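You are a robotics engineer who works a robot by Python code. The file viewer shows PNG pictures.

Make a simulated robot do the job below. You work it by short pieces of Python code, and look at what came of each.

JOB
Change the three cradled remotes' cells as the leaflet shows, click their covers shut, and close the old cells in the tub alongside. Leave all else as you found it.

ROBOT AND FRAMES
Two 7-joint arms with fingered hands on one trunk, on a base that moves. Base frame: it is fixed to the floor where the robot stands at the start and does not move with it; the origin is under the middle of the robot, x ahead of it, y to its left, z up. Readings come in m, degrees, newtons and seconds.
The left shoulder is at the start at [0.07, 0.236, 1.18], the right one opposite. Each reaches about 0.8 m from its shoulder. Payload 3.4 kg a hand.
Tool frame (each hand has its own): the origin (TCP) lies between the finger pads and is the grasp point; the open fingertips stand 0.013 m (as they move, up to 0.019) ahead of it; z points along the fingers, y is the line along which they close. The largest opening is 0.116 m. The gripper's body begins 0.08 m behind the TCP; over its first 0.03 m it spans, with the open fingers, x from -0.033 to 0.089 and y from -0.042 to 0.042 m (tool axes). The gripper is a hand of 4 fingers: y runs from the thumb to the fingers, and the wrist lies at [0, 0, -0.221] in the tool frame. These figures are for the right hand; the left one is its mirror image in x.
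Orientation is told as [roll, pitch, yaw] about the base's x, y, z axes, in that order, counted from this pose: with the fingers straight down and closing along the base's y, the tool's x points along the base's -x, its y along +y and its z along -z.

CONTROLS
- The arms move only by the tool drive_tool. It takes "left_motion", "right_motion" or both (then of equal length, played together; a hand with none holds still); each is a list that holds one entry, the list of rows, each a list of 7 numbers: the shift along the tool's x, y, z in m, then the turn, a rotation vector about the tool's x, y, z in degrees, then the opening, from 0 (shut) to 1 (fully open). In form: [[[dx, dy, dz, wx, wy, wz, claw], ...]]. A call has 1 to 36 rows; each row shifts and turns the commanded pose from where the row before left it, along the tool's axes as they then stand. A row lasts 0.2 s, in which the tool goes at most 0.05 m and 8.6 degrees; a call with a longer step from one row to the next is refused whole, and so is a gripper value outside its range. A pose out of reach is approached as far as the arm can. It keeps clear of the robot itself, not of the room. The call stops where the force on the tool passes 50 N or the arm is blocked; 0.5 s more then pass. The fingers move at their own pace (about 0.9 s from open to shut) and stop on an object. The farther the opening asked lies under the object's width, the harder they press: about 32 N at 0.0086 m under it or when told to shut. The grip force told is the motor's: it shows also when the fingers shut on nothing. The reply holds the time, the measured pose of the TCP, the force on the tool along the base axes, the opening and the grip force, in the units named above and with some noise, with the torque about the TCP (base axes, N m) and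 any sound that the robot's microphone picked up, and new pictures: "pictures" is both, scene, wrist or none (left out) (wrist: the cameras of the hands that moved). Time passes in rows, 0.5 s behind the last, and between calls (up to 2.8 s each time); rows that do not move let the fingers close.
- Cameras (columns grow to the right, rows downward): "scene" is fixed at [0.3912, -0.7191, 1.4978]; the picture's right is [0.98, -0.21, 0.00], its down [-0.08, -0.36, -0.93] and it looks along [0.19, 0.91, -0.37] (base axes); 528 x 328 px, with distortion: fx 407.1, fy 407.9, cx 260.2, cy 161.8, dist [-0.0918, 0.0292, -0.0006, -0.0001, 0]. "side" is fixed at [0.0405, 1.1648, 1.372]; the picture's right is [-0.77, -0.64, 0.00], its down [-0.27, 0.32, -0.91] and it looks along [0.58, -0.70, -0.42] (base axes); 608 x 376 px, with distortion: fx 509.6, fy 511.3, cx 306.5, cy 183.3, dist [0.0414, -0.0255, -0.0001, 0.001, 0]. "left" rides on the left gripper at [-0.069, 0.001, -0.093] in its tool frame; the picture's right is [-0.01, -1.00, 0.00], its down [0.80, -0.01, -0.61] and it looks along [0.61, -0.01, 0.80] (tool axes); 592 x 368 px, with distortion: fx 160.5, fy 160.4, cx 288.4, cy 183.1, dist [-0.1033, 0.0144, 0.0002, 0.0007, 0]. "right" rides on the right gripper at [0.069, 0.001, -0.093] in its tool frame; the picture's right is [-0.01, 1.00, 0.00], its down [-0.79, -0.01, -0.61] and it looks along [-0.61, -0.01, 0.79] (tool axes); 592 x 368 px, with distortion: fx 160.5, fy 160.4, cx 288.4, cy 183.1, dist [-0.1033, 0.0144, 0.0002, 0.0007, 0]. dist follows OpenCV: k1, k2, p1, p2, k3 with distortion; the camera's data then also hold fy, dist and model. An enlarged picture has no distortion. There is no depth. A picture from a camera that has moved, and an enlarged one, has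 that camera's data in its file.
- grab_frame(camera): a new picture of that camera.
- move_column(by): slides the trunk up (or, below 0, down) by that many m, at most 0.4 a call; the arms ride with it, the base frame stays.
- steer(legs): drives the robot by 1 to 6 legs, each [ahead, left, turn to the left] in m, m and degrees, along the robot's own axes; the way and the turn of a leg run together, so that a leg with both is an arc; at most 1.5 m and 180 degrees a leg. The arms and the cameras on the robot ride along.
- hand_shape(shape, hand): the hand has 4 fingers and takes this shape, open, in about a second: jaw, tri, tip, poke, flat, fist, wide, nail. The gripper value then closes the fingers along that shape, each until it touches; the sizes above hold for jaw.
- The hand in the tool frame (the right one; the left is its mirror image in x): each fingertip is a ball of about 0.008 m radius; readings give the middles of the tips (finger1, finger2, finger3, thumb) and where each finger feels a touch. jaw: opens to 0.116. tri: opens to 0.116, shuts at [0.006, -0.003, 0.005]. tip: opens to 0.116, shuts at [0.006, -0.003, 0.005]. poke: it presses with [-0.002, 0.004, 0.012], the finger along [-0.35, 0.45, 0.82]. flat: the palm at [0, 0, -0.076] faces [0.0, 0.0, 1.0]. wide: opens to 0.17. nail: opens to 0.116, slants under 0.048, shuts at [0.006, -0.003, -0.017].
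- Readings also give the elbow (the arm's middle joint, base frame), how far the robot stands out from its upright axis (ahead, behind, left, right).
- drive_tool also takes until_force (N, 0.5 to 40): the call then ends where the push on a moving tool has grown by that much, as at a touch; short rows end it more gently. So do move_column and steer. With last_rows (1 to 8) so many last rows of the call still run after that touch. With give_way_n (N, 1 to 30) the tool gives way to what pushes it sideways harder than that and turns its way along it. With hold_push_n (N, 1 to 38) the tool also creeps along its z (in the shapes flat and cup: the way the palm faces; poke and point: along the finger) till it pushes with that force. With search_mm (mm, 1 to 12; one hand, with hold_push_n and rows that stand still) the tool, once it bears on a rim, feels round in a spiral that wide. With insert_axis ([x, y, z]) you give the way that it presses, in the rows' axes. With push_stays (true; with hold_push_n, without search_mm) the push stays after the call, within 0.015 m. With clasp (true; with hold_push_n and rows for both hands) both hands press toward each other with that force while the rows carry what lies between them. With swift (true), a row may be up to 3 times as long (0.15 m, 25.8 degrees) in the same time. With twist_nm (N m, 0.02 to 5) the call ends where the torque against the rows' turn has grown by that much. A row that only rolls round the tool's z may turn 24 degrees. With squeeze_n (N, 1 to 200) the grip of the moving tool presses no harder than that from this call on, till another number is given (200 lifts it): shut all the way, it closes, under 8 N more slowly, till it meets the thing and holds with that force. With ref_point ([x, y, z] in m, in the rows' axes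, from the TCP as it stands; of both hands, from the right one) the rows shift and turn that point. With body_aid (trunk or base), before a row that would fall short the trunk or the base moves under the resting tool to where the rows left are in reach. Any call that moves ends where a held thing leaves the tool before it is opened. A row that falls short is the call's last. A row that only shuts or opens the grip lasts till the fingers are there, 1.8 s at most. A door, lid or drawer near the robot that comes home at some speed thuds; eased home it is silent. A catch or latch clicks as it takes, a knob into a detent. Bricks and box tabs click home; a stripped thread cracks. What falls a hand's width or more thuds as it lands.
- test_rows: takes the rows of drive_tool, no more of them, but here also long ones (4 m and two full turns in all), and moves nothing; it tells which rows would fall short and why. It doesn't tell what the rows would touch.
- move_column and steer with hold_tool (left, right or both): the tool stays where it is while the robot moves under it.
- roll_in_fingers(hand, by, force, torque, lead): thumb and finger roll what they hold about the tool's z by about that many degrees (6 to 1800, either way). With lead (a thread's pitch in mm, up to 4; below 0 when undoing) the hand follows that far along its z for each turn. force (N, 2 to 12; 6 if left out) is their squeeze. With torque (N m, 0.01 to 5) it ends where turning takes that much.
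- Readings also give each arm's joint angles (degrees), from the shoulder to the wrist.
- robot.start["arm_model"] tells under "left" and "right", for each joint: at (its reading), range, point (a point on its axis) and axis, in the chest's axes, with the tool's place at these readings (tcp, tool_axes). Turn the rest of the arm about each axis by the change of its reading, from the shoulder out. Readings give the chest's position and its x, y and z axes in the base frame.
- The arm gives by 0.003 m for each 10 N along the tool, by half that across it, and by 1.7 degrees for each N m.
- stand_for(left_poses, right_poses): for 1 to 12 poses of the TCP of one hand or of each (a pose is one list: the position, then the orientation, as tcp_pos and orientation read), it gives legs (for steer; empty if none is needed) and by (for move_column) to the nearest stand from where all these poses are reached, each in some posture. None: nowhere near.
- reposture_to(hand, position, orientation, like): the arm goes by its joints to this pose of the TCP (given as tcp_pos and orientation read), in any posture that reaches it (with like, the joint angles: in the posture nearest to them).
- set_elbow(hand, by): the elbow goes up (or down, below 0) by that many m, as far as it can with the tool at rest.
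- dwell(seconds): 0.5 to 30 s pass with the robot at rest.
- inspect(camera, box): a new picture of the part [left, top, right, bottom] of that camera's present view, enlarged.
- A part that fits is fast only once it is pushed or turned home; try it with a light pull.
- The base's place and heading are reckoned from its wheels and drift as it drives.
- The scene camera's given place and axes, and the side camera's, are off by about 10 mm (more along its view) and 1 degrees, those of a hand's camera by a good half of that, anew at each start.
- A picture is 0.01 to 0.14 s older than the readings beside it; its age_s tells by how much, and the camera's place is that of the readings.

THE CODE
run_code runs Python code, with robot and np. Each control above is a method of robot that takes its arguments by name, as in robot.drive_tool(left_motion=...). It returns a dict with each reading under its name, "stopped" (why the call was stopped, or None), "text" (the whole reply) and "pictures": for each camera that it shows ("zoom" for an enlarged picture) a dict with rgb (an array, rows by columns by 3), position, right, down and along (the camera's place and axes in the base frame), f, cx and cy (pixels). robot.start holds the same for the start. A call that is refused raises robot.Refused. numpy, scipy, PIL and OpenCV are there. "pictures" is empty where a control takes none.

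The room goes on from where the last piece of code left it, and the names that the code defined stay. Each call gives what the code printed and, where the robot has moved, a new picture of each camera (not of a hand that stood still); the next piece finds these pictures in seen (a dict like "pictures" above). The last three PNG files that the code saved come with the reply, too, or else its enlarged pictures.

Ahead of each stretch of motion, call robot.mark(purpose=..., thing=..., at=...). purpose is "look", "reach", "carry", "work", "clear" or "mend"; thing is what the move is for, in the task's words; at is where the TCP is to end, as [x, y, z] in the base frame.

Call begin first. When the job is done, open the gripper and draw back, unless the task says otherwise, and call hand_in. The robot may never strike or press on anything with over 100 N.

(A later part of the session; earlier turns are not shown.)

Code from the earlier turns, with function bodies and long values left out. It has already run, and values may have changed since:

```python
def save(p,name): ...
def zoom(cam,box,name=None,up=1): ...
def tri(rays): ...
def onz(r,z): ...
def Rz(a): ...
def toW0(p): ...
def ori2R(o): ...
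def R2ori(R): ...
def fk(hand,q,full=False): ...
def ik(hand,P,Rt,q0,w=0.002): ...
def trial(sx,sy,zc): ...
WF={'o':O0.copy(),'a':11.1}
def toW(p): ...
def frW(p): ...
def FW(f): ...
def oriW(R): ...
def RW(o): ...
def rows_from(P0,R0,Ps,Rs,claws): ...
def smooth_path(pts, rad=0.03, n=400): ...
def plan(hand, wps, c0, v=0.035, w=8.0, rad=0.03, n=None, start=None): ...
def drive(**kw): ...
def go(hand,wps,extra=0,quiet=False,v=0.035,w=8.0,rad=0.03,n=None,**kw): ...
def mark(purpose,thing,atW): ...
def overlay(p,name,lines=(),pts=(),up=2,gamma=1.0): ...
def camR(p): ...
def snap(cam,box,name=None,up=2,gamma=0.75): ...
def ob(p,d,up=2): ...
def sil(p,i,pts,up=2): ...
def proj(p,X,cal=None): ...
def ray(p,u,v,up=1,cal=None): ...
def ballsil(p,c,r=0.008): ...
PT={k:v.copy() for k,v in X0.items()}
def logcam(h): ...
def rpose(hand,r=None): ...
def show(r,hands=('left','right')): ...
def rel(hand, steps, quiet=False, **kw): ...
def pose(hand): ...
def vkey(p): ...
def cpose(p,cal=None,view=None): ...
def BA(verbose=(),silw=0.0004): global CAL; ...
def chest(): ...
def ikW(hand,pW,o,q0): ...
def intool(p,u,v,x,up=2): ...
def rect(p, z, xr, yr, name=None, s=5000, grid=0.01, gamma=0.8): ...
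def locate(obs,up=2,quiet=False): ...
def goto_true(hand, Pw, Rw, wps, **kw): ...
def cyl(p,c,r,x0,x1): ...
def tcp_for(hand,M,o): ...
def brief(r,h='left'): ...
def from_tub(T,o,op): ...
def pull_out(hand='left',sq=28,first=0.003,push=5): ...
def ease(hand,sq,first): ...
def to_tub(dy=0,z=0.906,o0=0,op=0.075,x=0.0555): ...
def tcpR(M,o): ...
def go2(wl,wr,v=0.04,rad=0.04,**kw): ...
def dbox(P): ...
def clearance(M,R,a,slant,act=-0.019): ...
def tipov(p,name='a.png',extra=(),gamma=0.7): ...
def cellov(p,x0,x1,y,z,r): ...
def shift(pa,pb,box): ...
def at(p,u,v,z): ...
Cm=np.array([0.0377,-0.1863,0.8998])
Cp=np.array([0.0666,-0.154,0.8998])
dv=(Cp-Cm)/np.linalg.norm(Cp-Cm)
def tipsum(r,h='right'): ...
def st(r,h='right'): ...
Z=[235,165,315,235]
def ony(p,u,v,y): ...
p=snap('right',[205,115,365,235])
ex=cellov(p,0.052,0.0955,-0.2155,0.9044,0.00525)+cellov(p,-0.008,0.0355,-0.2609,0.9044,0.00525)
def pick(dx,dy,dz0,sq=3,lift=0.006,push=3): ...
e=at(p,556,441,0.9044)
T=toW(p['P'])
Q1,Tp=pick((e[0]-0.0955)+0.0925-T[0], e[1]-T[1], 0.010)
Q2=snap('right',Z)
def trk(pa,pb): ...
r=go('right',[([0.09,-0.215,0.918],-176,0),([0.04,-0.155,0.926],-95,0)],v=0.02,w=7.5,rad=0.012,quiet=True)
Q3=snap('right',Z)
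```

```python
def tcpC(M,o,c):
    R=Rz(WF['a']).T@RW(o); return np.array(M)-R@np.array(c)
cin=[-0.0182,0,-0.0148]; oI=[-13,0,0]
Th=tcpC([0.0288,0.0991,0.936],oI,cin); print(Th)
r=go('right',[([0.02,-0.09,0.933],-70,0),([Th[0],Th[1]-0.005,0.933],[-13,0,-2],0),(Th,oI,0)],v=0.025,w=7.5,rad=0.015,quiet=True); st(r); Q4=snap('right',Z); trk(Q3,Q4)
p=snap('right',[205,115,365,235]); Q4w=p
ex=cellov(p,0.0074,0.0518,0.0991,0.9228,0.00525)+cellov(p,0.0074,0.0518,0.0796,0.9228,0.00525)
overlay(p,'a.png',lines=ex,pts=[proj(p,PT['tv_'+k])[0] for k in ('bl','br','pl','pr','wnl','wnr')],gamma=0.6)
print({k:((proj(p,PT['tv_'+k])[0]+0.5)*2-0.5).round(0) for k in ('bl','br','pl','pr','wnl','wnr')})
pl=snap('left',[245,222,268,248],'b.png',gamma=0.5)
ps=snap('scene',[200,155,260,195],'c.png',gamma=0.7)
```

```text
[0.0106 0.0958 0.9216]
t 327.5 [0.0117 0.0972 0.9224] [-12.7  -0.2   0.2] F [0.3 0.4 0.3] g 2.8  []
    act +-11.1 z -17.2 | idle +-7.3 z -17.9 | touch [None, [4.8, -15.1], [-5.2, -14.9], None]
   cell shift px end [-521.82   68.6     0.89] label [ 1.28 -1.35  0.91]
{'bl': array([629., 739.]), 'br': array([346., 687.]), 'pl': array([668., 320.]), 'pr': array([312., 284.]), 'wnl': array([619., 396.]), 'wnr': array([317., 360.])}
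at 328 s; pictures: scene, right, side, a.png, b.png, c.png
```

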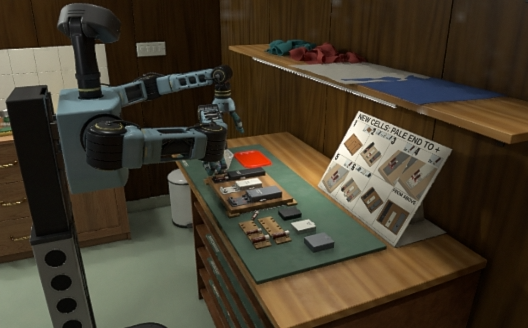

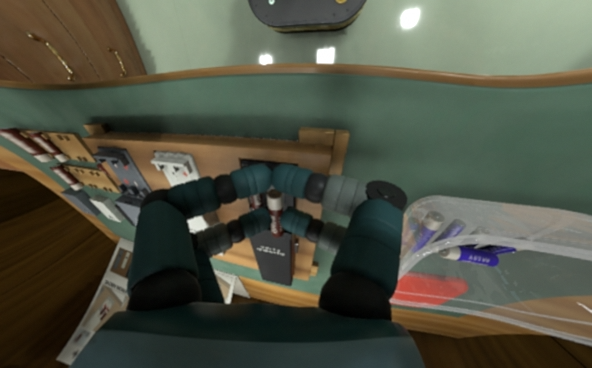

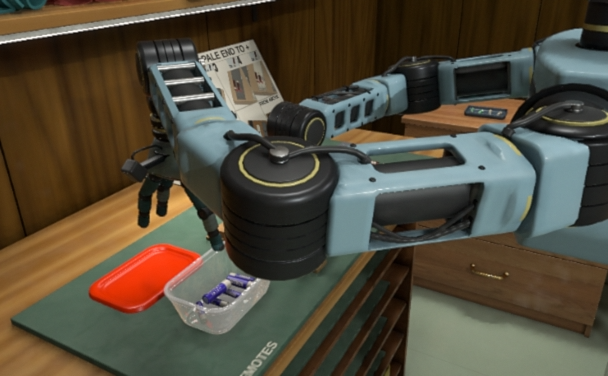

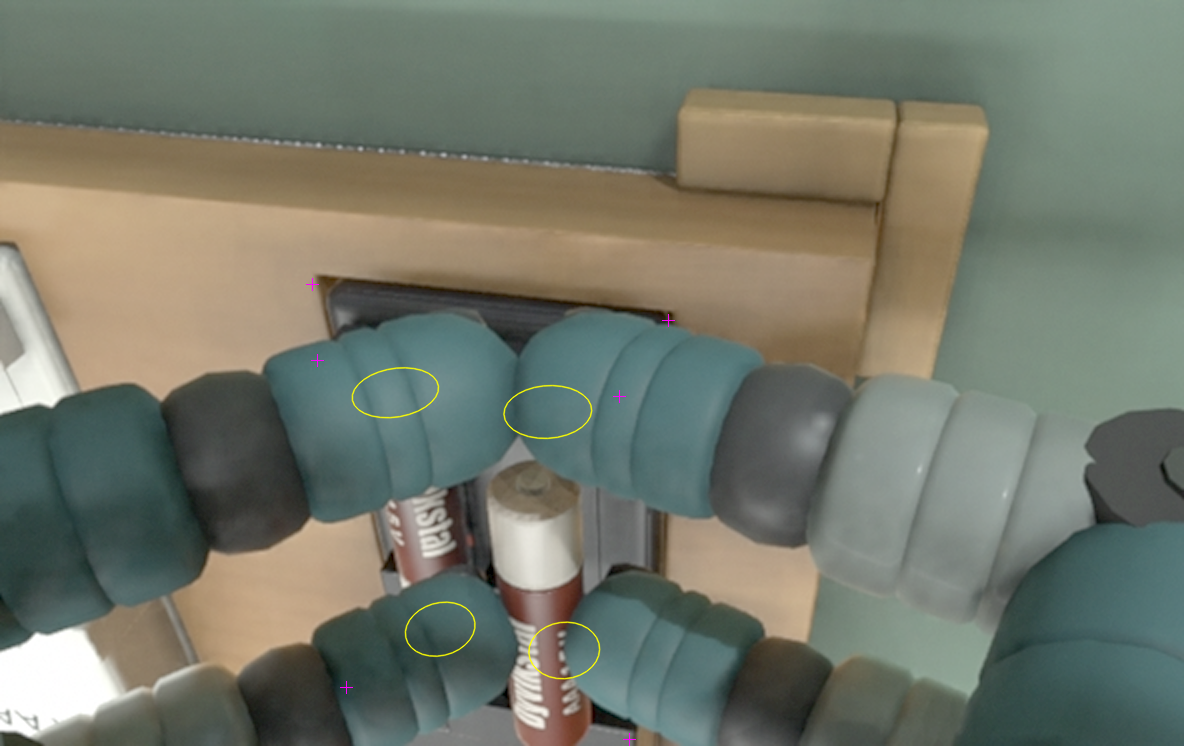

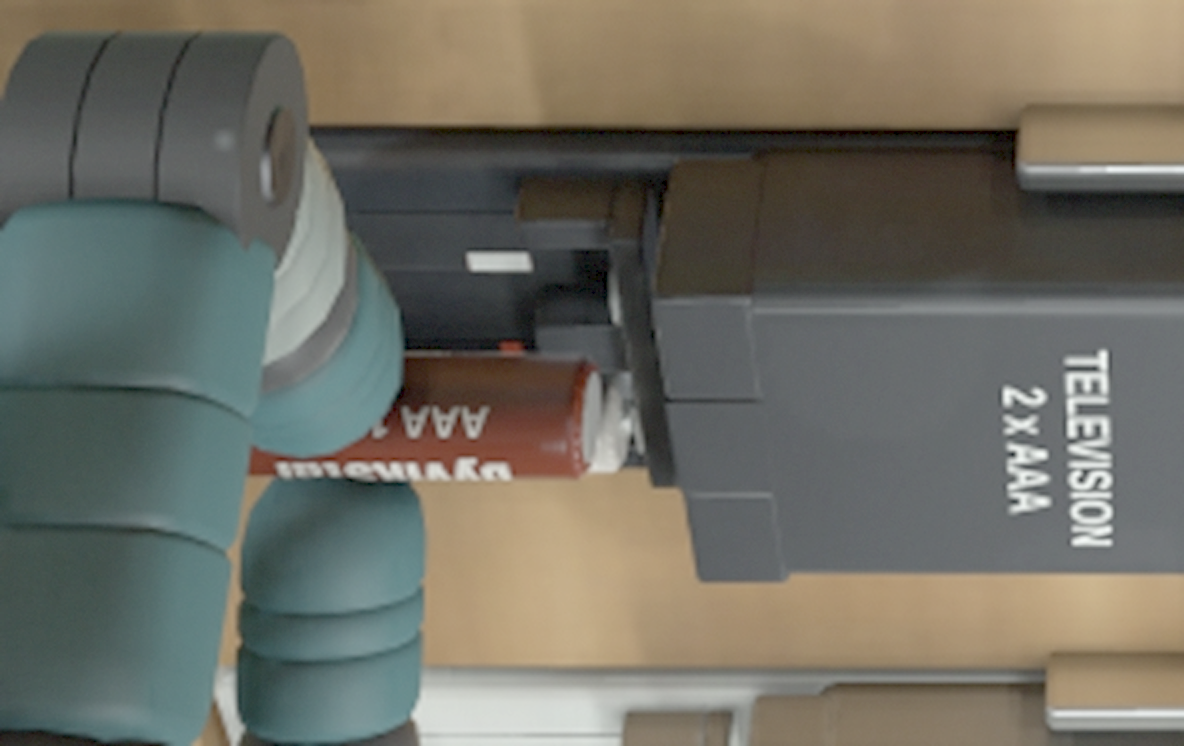

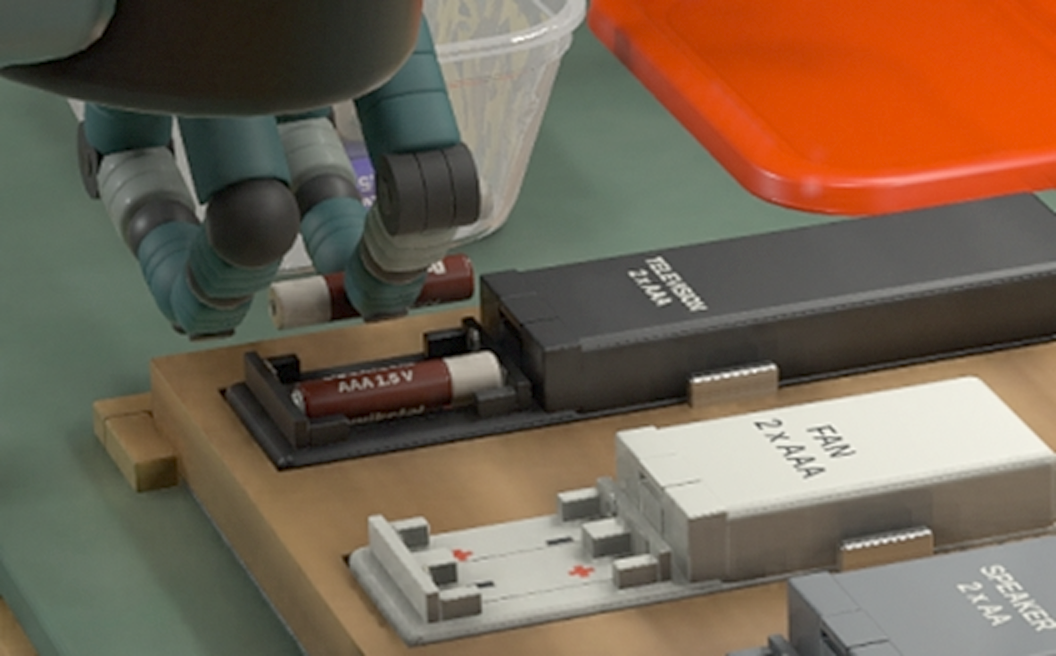

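```python
Pw,Rw=locate([(Q4w,{'tv_pr':(315,275),'tv_pl':(673,312)})])
c=Pw+Rw@np.array(cin); print('cell centre',c.round(4))
print('minus face',ony(pl,591,417,c[1]),' far wall inner',at(pl,612,245,0.9233),at(pl,651,486,0.9233),'spring',at(pl,610,290,0.9228), 'nubR',ony(pl,636,420,0.0796))
print('plus face in tool',intool(Q4,594,301,0.0030))
```

```text
shift mm [ 1.19 -0.58  0.12] rot [-0.   -0.    0.01] res [ 0.1  0.2 -0.1 -0.1] 
 true tcp [0.0124 0.0974 0.9222] ori [-12.73  -0.13   0.18]
cell centre [0.0305 0.1007 0.9367]
minus face [0.0557 0.1007 0.9366]  far wall inner [0.0562 0.1068 0.9233] [0.0559 0.0694 0.9233] spring [0.0551 0.0996 0.9228] nubR [0.0554 0.0796 0.9229]
plus face in tool [ 0.003   0.0001 -0.014 ]
at 328 s; pictures: none, as the robot has not moved
```

```python
mark('work','new AAA cell in the TV remote',[0.0104,0.0957,0.908])
r=rel('right',[(-0.0014,-0.0016,-0.003),(0,0,-0.0025),(0,0,-0.002),(0,0,-0.002),(0,0,-0.0015),(0,0,-0.0015),(0,0,-0.0015),(0,0,-0.0015),(0,0,-0.0015)],quiet=True,until_force=9); st(r)
Q6=snap('right',Z); trk(Q4,Q6); tipov(Q6,'a.png',gamma=0.6)
pl=snap('left',[245,222,268,248],'b.png',gamma=0.5)
ps=snap('scene',[205,160,245,190],'c.png',gamma=0.7)
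```

```text
t 330.1 [0.0098 0.0947 0.911 ] [-12.7  -0.3   0.2] F [ 1.2 -0.2  4.1] g 3.4 stopped in row 9 (right hand): the force on the tool changed []
    act +-10.9 z -17.8 | idle +-7.3 z -17.9 | touch [None, [4.3, -15.4], [-4.4, -14.9], None]
   cell shift px end [170.02 139.91   0.9 ] label [-2.64 27.22  0.8 ]
at 330 s; pictures: scene, right, side, a.png, b.png, c.png
```

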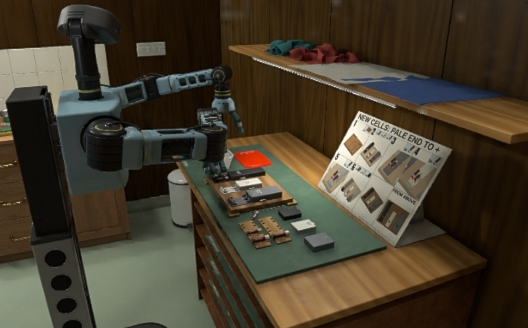

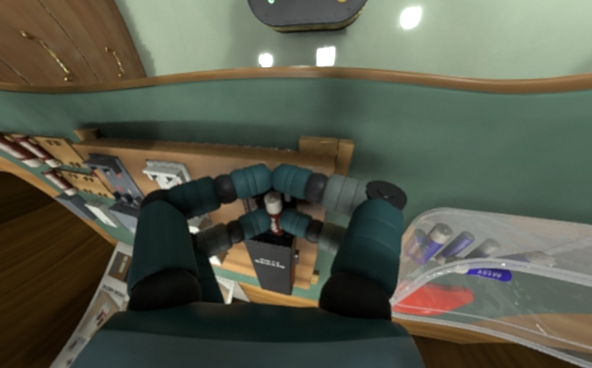

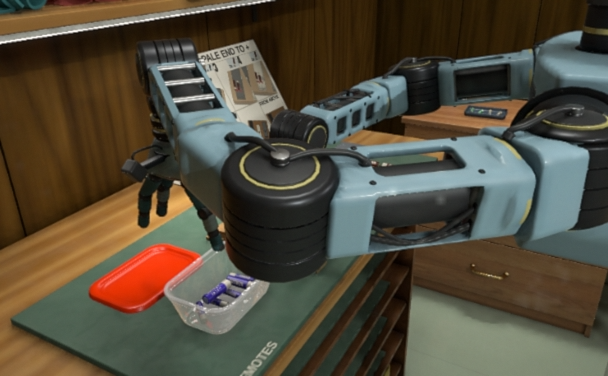

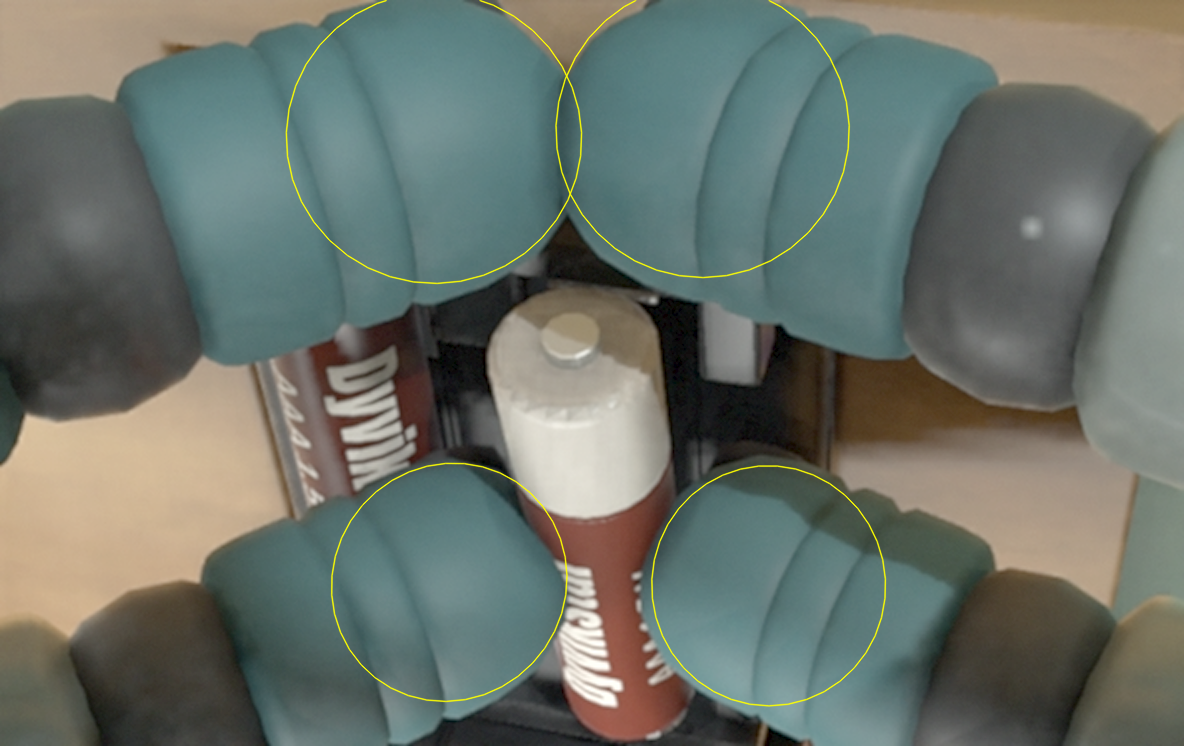

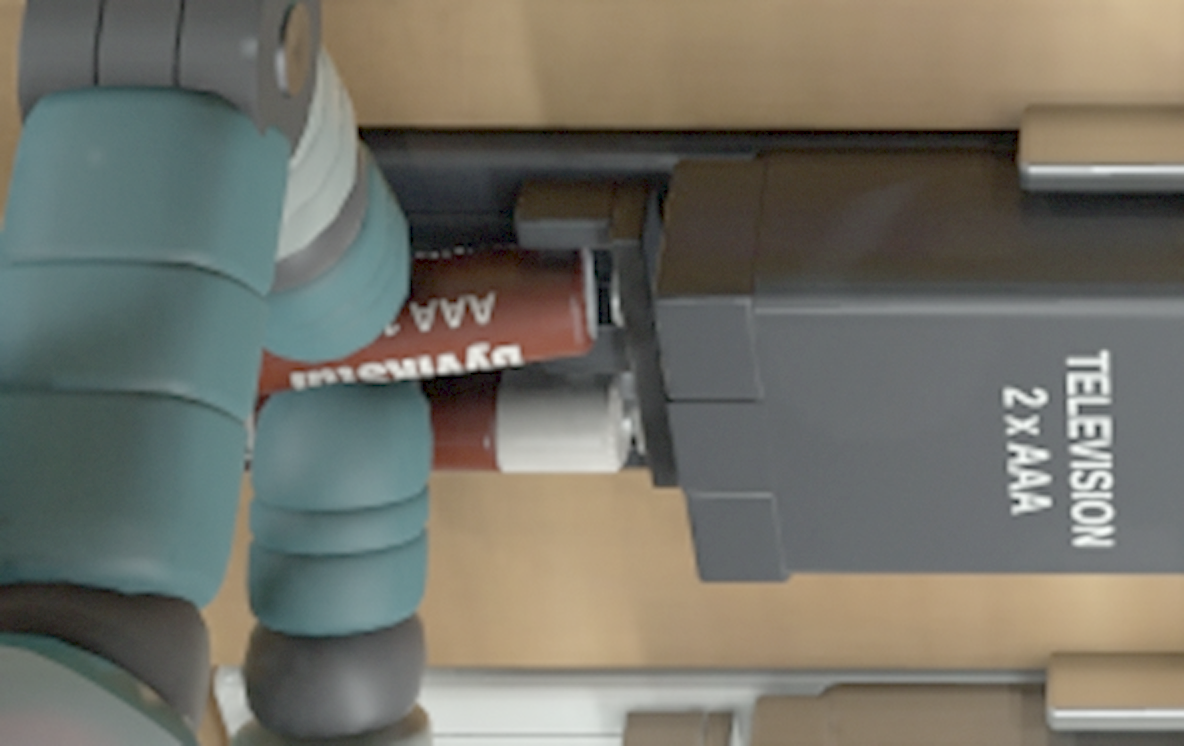

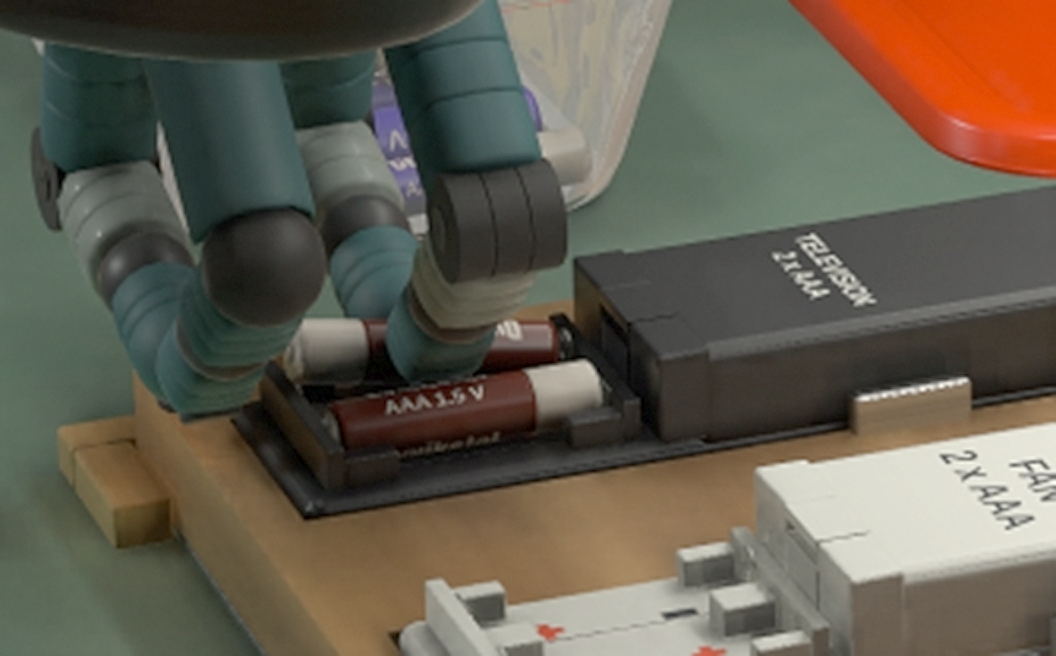

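```python
print('minus face',ony(pl,591,300,0.0991))
r=rel('right',[(0.0005,0.0008,0.0005),(0.0004,0.0008,0),(0,0,-0.001),(0,0,-0.001),(0,0,-0.001),(0,0,-0.001)],quiet=True,until_force=8); st(r)
Q7=snap('right',Z); tipov(Q7,'a.png',gamma=0.6)
pl=snap('left',[245,222,268,248],'b.png',gamma=0.5)
ps=snap('scene',[205,160,245,190],'c.png',gamma=0.7)
```

```text
minus face [0.0533 0.0991 0.9234]
t 331.5 [0.0104 0.0947 0.9094] [-12.8  -0.4   0.1] F [-0.6 -1.8  6.9] g 3.2  []
    act +-10.9 z -17.8 | idle +-7.3 z -17.9 | touch [None, [4.0, -16.5], [-5.8, -16.4], None]
at 332 s; pictures: scene, side, a.png, b.png, c.png
```

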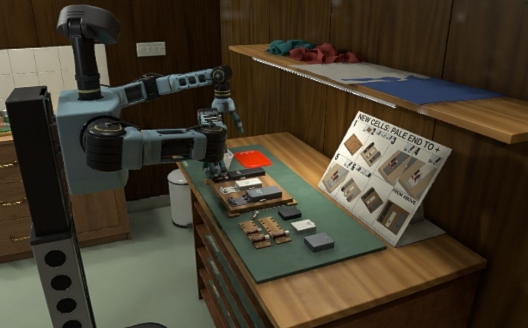

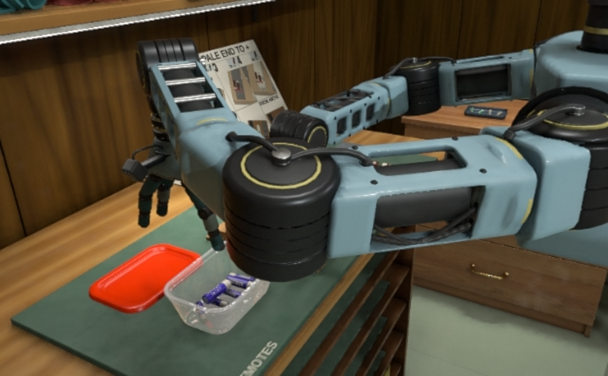

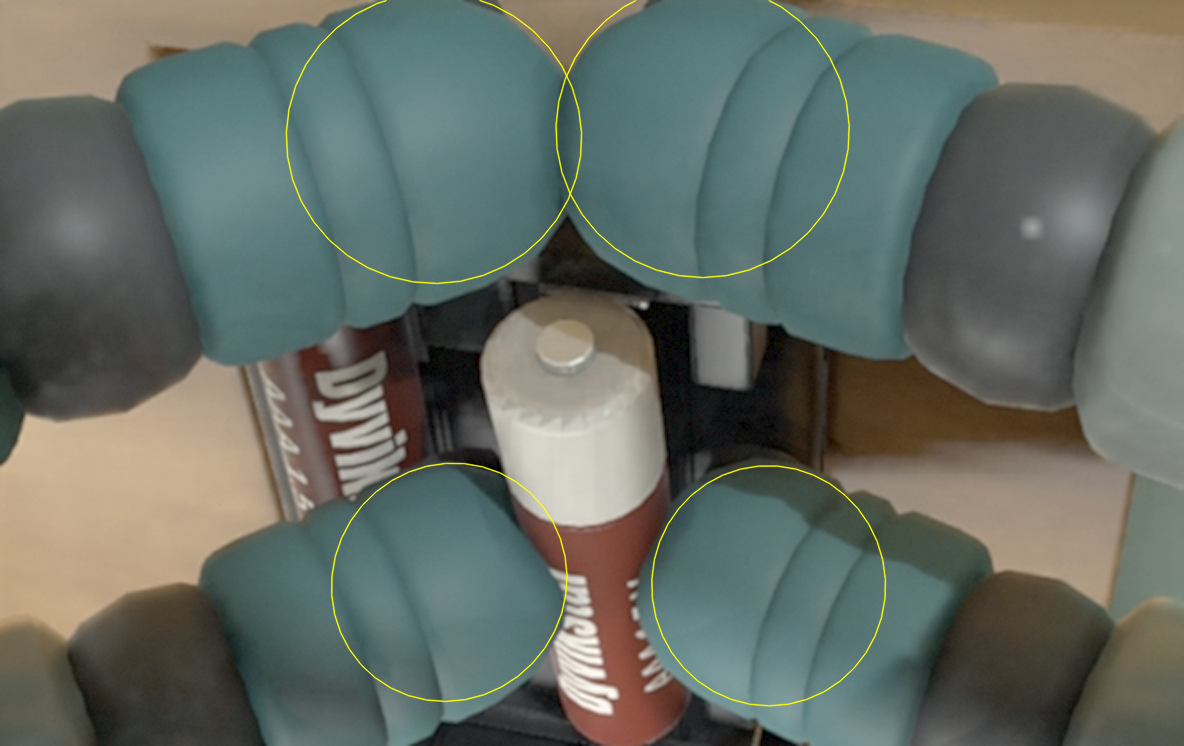

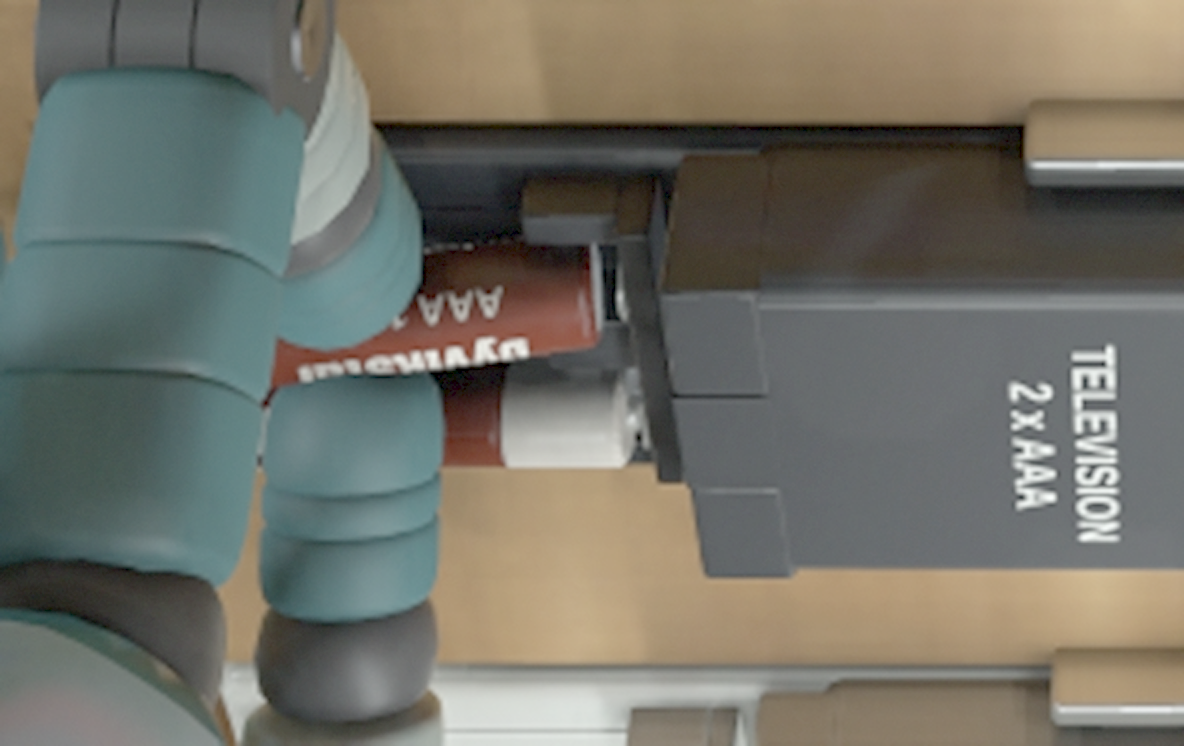

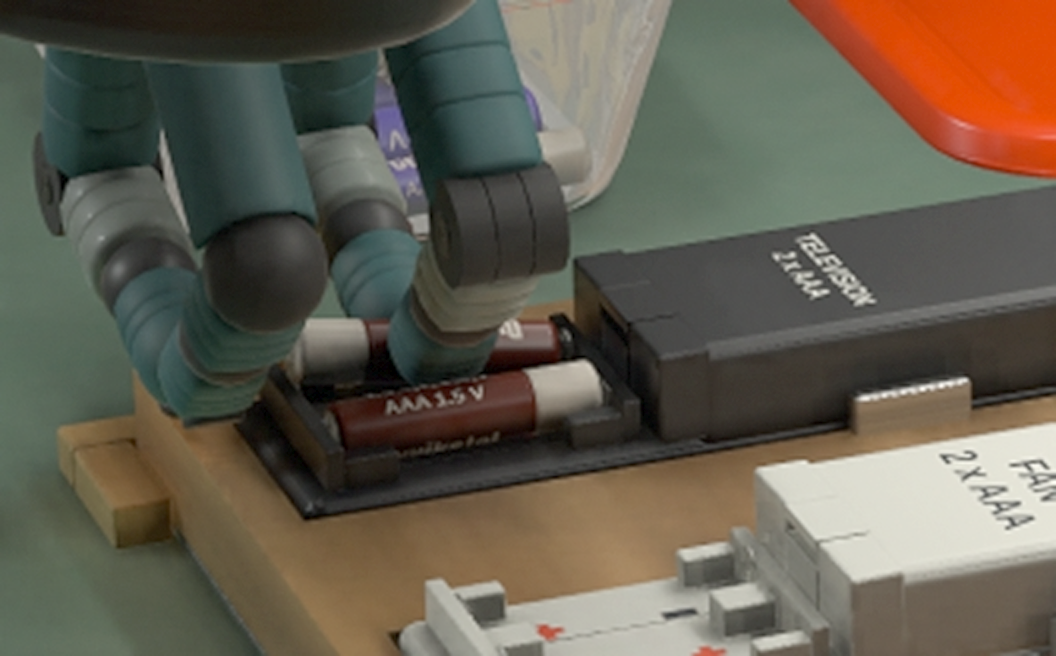

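```python
Pw,Rw=locate([(Q7,{'tv_pr':(150,46)})])
# wall / post features seen in the same picture
print('outer post top corners',at(Q7,693,306,0.9233),at(Q7,697,385,0.9233),at(Q7,752,388,0.9233))
print('plate top',at(Q7,648,303,0.9233),at(Q7,545,292,0.9233))
for x in (0.006,0.007,0.008):
    o,d=ray(Q7,567,359,2); o=toW(o); d=Rz(WF['a']).T@d; print('plus face if x=',x,(o+d*(x-o[0])/d[0]).round(4))
print('minus',ony(pl,594,294,0.0991),'wall',at(pl,618,240,0.9233))
print('scene: plus face', ony(ps,301,350,0.0975),'minus',ony(ps,556,338,0.0991),'R cell minus',ony(ps,336,424,0.0796),'R plus face',ony(ps,597,380,0.0796))
```

```text
shift mm [ 0.15  0.25 -0.07] rot [ 0. -0.  0.] res [0. 0.] 
 true tcp [0.0106 0.0958 0.9096] ori [-12.86  -0.31   0.05]
outer post top corners [0.0066 0.1054 0.9233] [0.0133 0.1055 0.9233] [0.0129 0.1091 0.9233]
plate top [0.0069 0.1026 0.9233] [0.0072 0.0959 0.9233]
plus face if x= 0.006 [0.006  0.0995 0.9299]
plus face if x= 0.007 [0.007  0.0991 0.929 ]
plus face if x= 0.008 [0.008  0.0987 0.928 ]
minus [0.0532 0.0991 0.9262] wall [0.0553 0.103  0.9233]
scene: plus face [0.0076 0.0975 0.9291] minus [0.0504 0.0991 0.9235] R cell minus [0.0078 0.0796 0.9236] R plus face [0.0509 0.0796 0.9239]
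at 332 s; pictures: none, as the robot has not moved
```

```python
r=rel('right',[(0,0,0.002),(0.0003,-0.0003,0.002),(0.0005,0,0),(0,0,-0.0015),(0,0,-0.0015),(0,0,-0.0015),(0,0,-0.001),(0,0,-0.001)],quiet=True,until_force=9); st(r)
Q8=snap('right',Z); tipov(Q8,'a.png',gamma=0.6)
pl=snap('left',[245,222,268,248],'b.png',gamma=0.5)
ps=snap('scene',[205,160,245,190],'c.png',gamma=0.7)
```

```text
t 333.9 [0.0117 0.0952 0.9093] [-12.7  -0.6   0.1] F [ 0.9 -0.3  2.6] g 2.6 stopped in row 8 (right hand): the force on the tool changed ['heard: snap']
    act +-8.9 z -18.9 | idle +-7.3 z -17.9 | touch [None, [3.9, -14.0], [-3.9, -14.3], None]
at 334 s; pictures: scene, side, a.png, b.png, c.png
```

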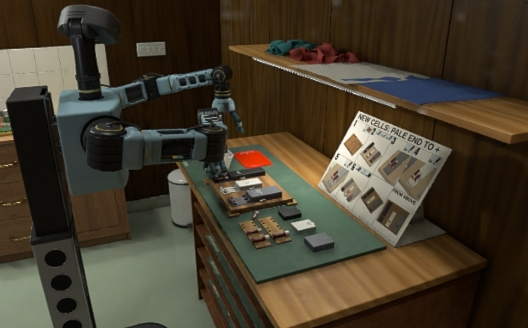

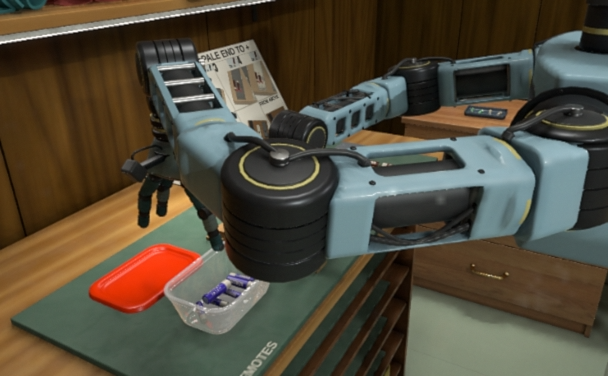

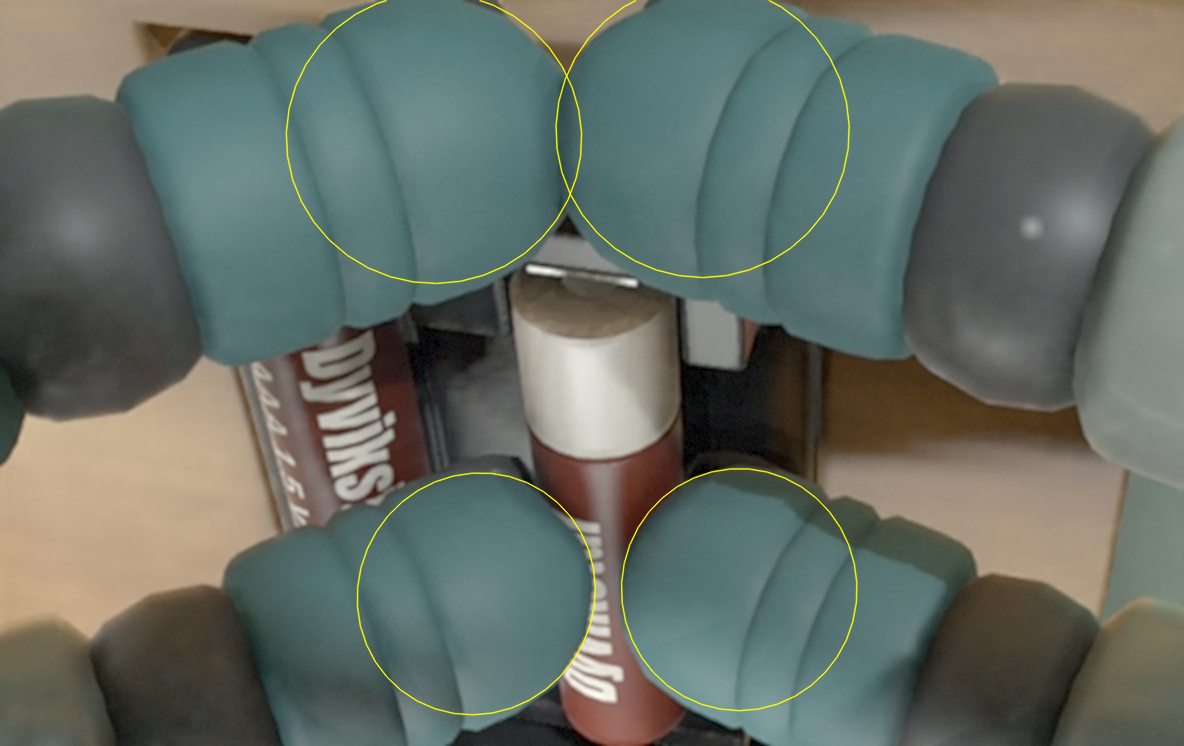

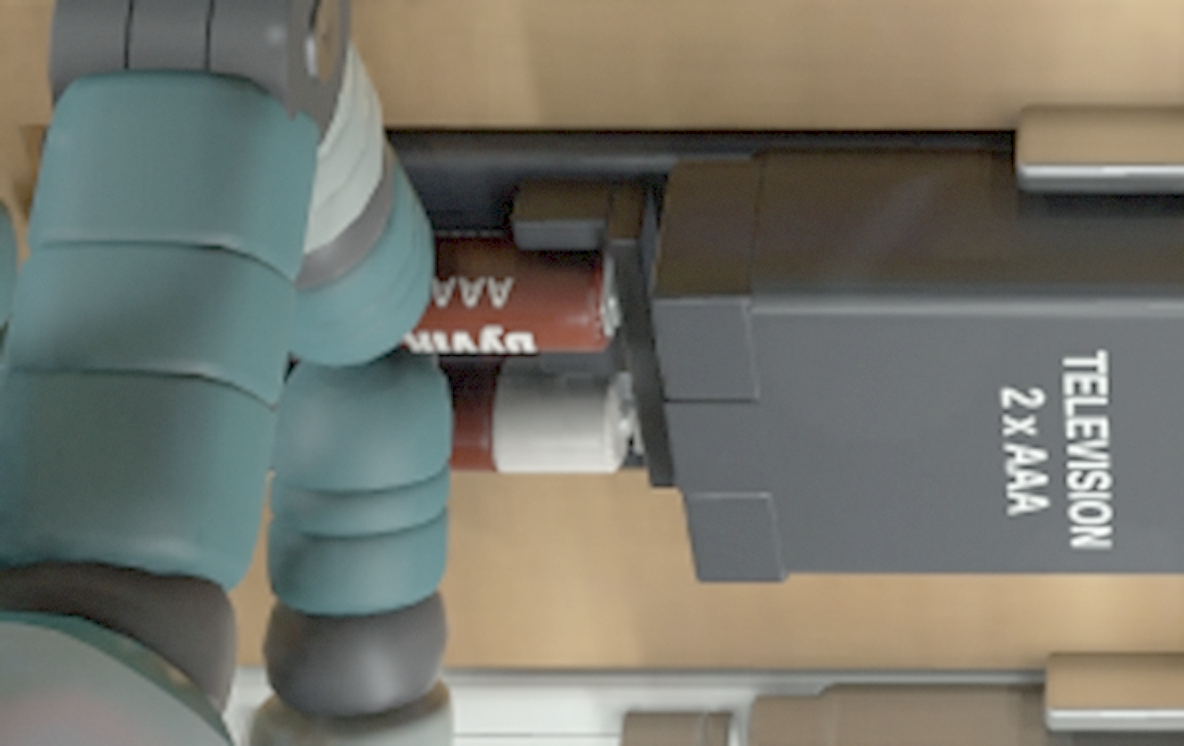

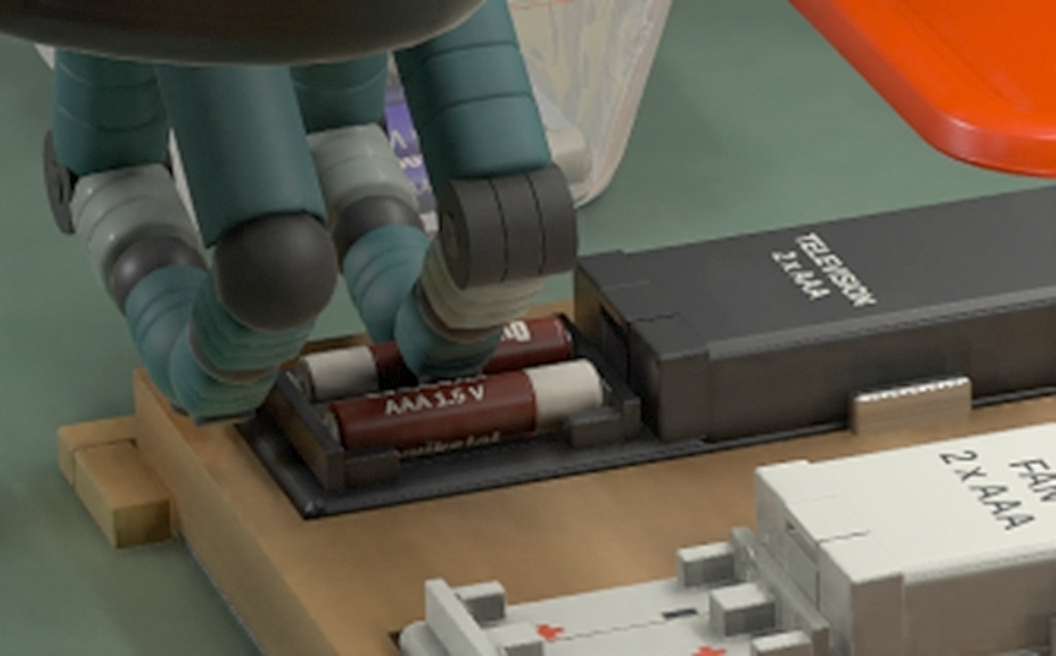

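```python
BOX=[((-0.0104,0.199),(-0.1355,0.134),(0.89,0.914)),((-0.02,0.0175),(-0.146,-0.135),(0.89,0.902)),((-0.0073,0.0359),(-0.33,-0.1903),(0.89,0.8995)),((0.0526,0.0953),(-0.33,-0.1903),(0.89,0.8995)),((0.0,0.063),(-0.117,-0.064),(0.89,0.9252))]
for x in (-0.005,0.028,0.055,0.088):
    for y in (-0.2085,-0.2231): BOX.append(((x,x+0.006),(y-0.0016,y+0.0016),(0.89,0.903)))
def clr(M,R,a,ai):
    out=[]
    for x,aa in ((0,a),(0.038,ai)):
        for sg in (1,-1):
            s=np.linspace(0,0.055,12)[:,None]; P=np.array([x,sg*aa,0])+s*np.array([0,sg*np.sin(np.radians(56)),-np.cos(np.radians(56))])
            d=(dbox(M+P@R.T)-(0.008+s[:,0]*0.05)).min()
            N=np.array([[x+k,sg*(aa-0.002),0.0091] for k in (-0.004,0,0.004)]); out.append(min(d,dbox(M+N@R.T).min()))
    return np.array(out)
for yw in (48,53,58):
 for sh in (-0.002,0,0.002):
  for pitch in (7,9):
    R=Rz(WF['a']).T@RW([0,pitch,yw]); M=Cm+dv*(0.022+sh); M[2]=0.8945+0.0091*np.cos(np.radians(pitch))+0.004*np.sin(np.radians(pitch))
    print(yw,sh,pitch,[(clr(M,R,a,ai)*1e3).round(1).tolist() for a,ai in ((0.0137,0.0137),(0.011,0.007))])
```

```text
48 -0.002 7 [[1.2, 2.0, 0.1, -2.0], [2.2, 3.4, 0.0, -1.7]]
48 -0.002 9 [[1.0, 2.1, 1.2, -0.6], [1.9, 3.5, 0.9, -0.4]]
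48 0 7 [[0.2, 3.1, 0.1, -1.4], [1.4, 4.4, 0.0, -0.9]]
48 0 9 [[-0.1, 3.2, 1.6, -0.1], [1.1, 4.5, 0.9, 0.3]]
48 0.002 7 [[-0.8, 4.2, 0.6, -0.6], [0.5, 5.3, 0.0, 0.0]]
48 0.002 9 [[-1.1, 4.3, 1.7, 0.0], [0.2, 5.5, 0.9, 0.9]]
53 -0.002 7 [[2.8, 2.9, 0.0, -0.3], [3.9, 4.2, 0.0, -2.2]]
53 -0.002 9 [[2.5, 3.0, 0.9, 0.9], [3.6, 4.3, 0.9, -0.8]]
53 0 7 [[1.9, 4.1, 0.0, 0.6], [2.9, 5.2, 0.0, -1.6]]
53 0 9 [[1.6, 4.2, 0.9, 1.7], [2.5, 5.4, 0.9, -0.3]]
53 0.002 7 [[1.0, 5.1, 0.1, 1.5], [2.0, 6.3, 0.0, -0.5]]
53 0.002 9 [[0.6, 5.3, 1.4, 2.6], [1.7, 6.4, 0.9, 0.7]]
58 -0.002 7 [[4.9, 3.9, 0.0, 2.4], [5.9, 5.1, 0.0, -1.6]]
58 -0.002 9 [[4.5, 4.0, 0.9, 3.2], [5.5, 5.2, 0.9, -0.3]]
58 0 7 [[3.8, 5.1, 0.0, 2.9], [4.9, 6.2, 0.0, -0.8]]
58 0 9 [[3.4, 5.3, 0.9, 3.9], [4.4, 6.4, 0.9, 0.0]]
58 0.002 7 [[2.8, 6.3, 0.0, 2.1], [3.8, 7.4, 0.0, 0.5]]
58 0.002 9 [[2.4, 6.4, 0.9, 3.2], [3.4, 7.5, 0.9, 1.2]]
at 334 s; pictures: none, as the robot has not moved
```

```python
mark('clear','new AAA cell in the TV remote',[0.011,0.094,0.935])
r=rel('right',[(0,0,0.002,0.08),(0,0,0.003,0.08)],quiet=True); st(r)
oD=[0,9,52]; M=Cm+dv*0.024; M[2]=0.9041; TD=tcpC(M,oD,[-0.019,0,-0.0172]); print(TD)
mark('mend','dropped new AAA cell',TD)
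q=toW(pose('right')[0])
r=go('right',[([q[0],q[1],0.94],[-10,0,2],0.1),([TD[0]-0.003,TD[1]+0.03,0.942],[0,8,48],0.1),(TD+[0,0,0.035],oD,0.1),(TD+[0,0,0.011],oD,0.1)],v=0.035,rad=0.015,quiet=True); st(r)
p=snap('right',[205,115,365,235]); 
def cellov2(p,A,B,r_):
    d=(B-A)/np.linalg.norm(B-A); e1=np.cross(d,[0,0,1]); e1/=np.linalg.norm(e1); e2=np.cross(d,e1)
    return [proj(p,np.array([frW(C+r_*(np.cos(a)*e1+np.sin(a)*e2)) for a in np.linspace(0,2*np.pi,30)])) for C in (A,B)]
tipov(p,'a.png',cellov2(p,Cm,Cp,0.00525))
pl=snap('left',[225,215,300,300],'b.png',gamma=0.6)
ps=snap('scene',[225,190,290,240],'c.png',gamma=0.8)
```

```text
t 334.8 [0.0113 0.095  0.913 ] [-13.    0.1   0.1] F [ 0.5 -1.1  0.5] g 0.0  []
    act +-13.0 z -17.6 | idle +-13.1 z -16.9 | touch [None, None, None, None]
[ 0.0405 -0.1853  0.8901]
t 337.9 [ 0.0402 -0.1845  0.9003] [-0.1  8.8 51.9] F [-0.3  0.3 -0.5] g 0.1  []
    act +-13.7 z -16.9 | idle +-14.3 z -17.3 | touch [None, None, None, None]
at 338 s; pictures: scene, right, side, a.png, b.png, c.png
```

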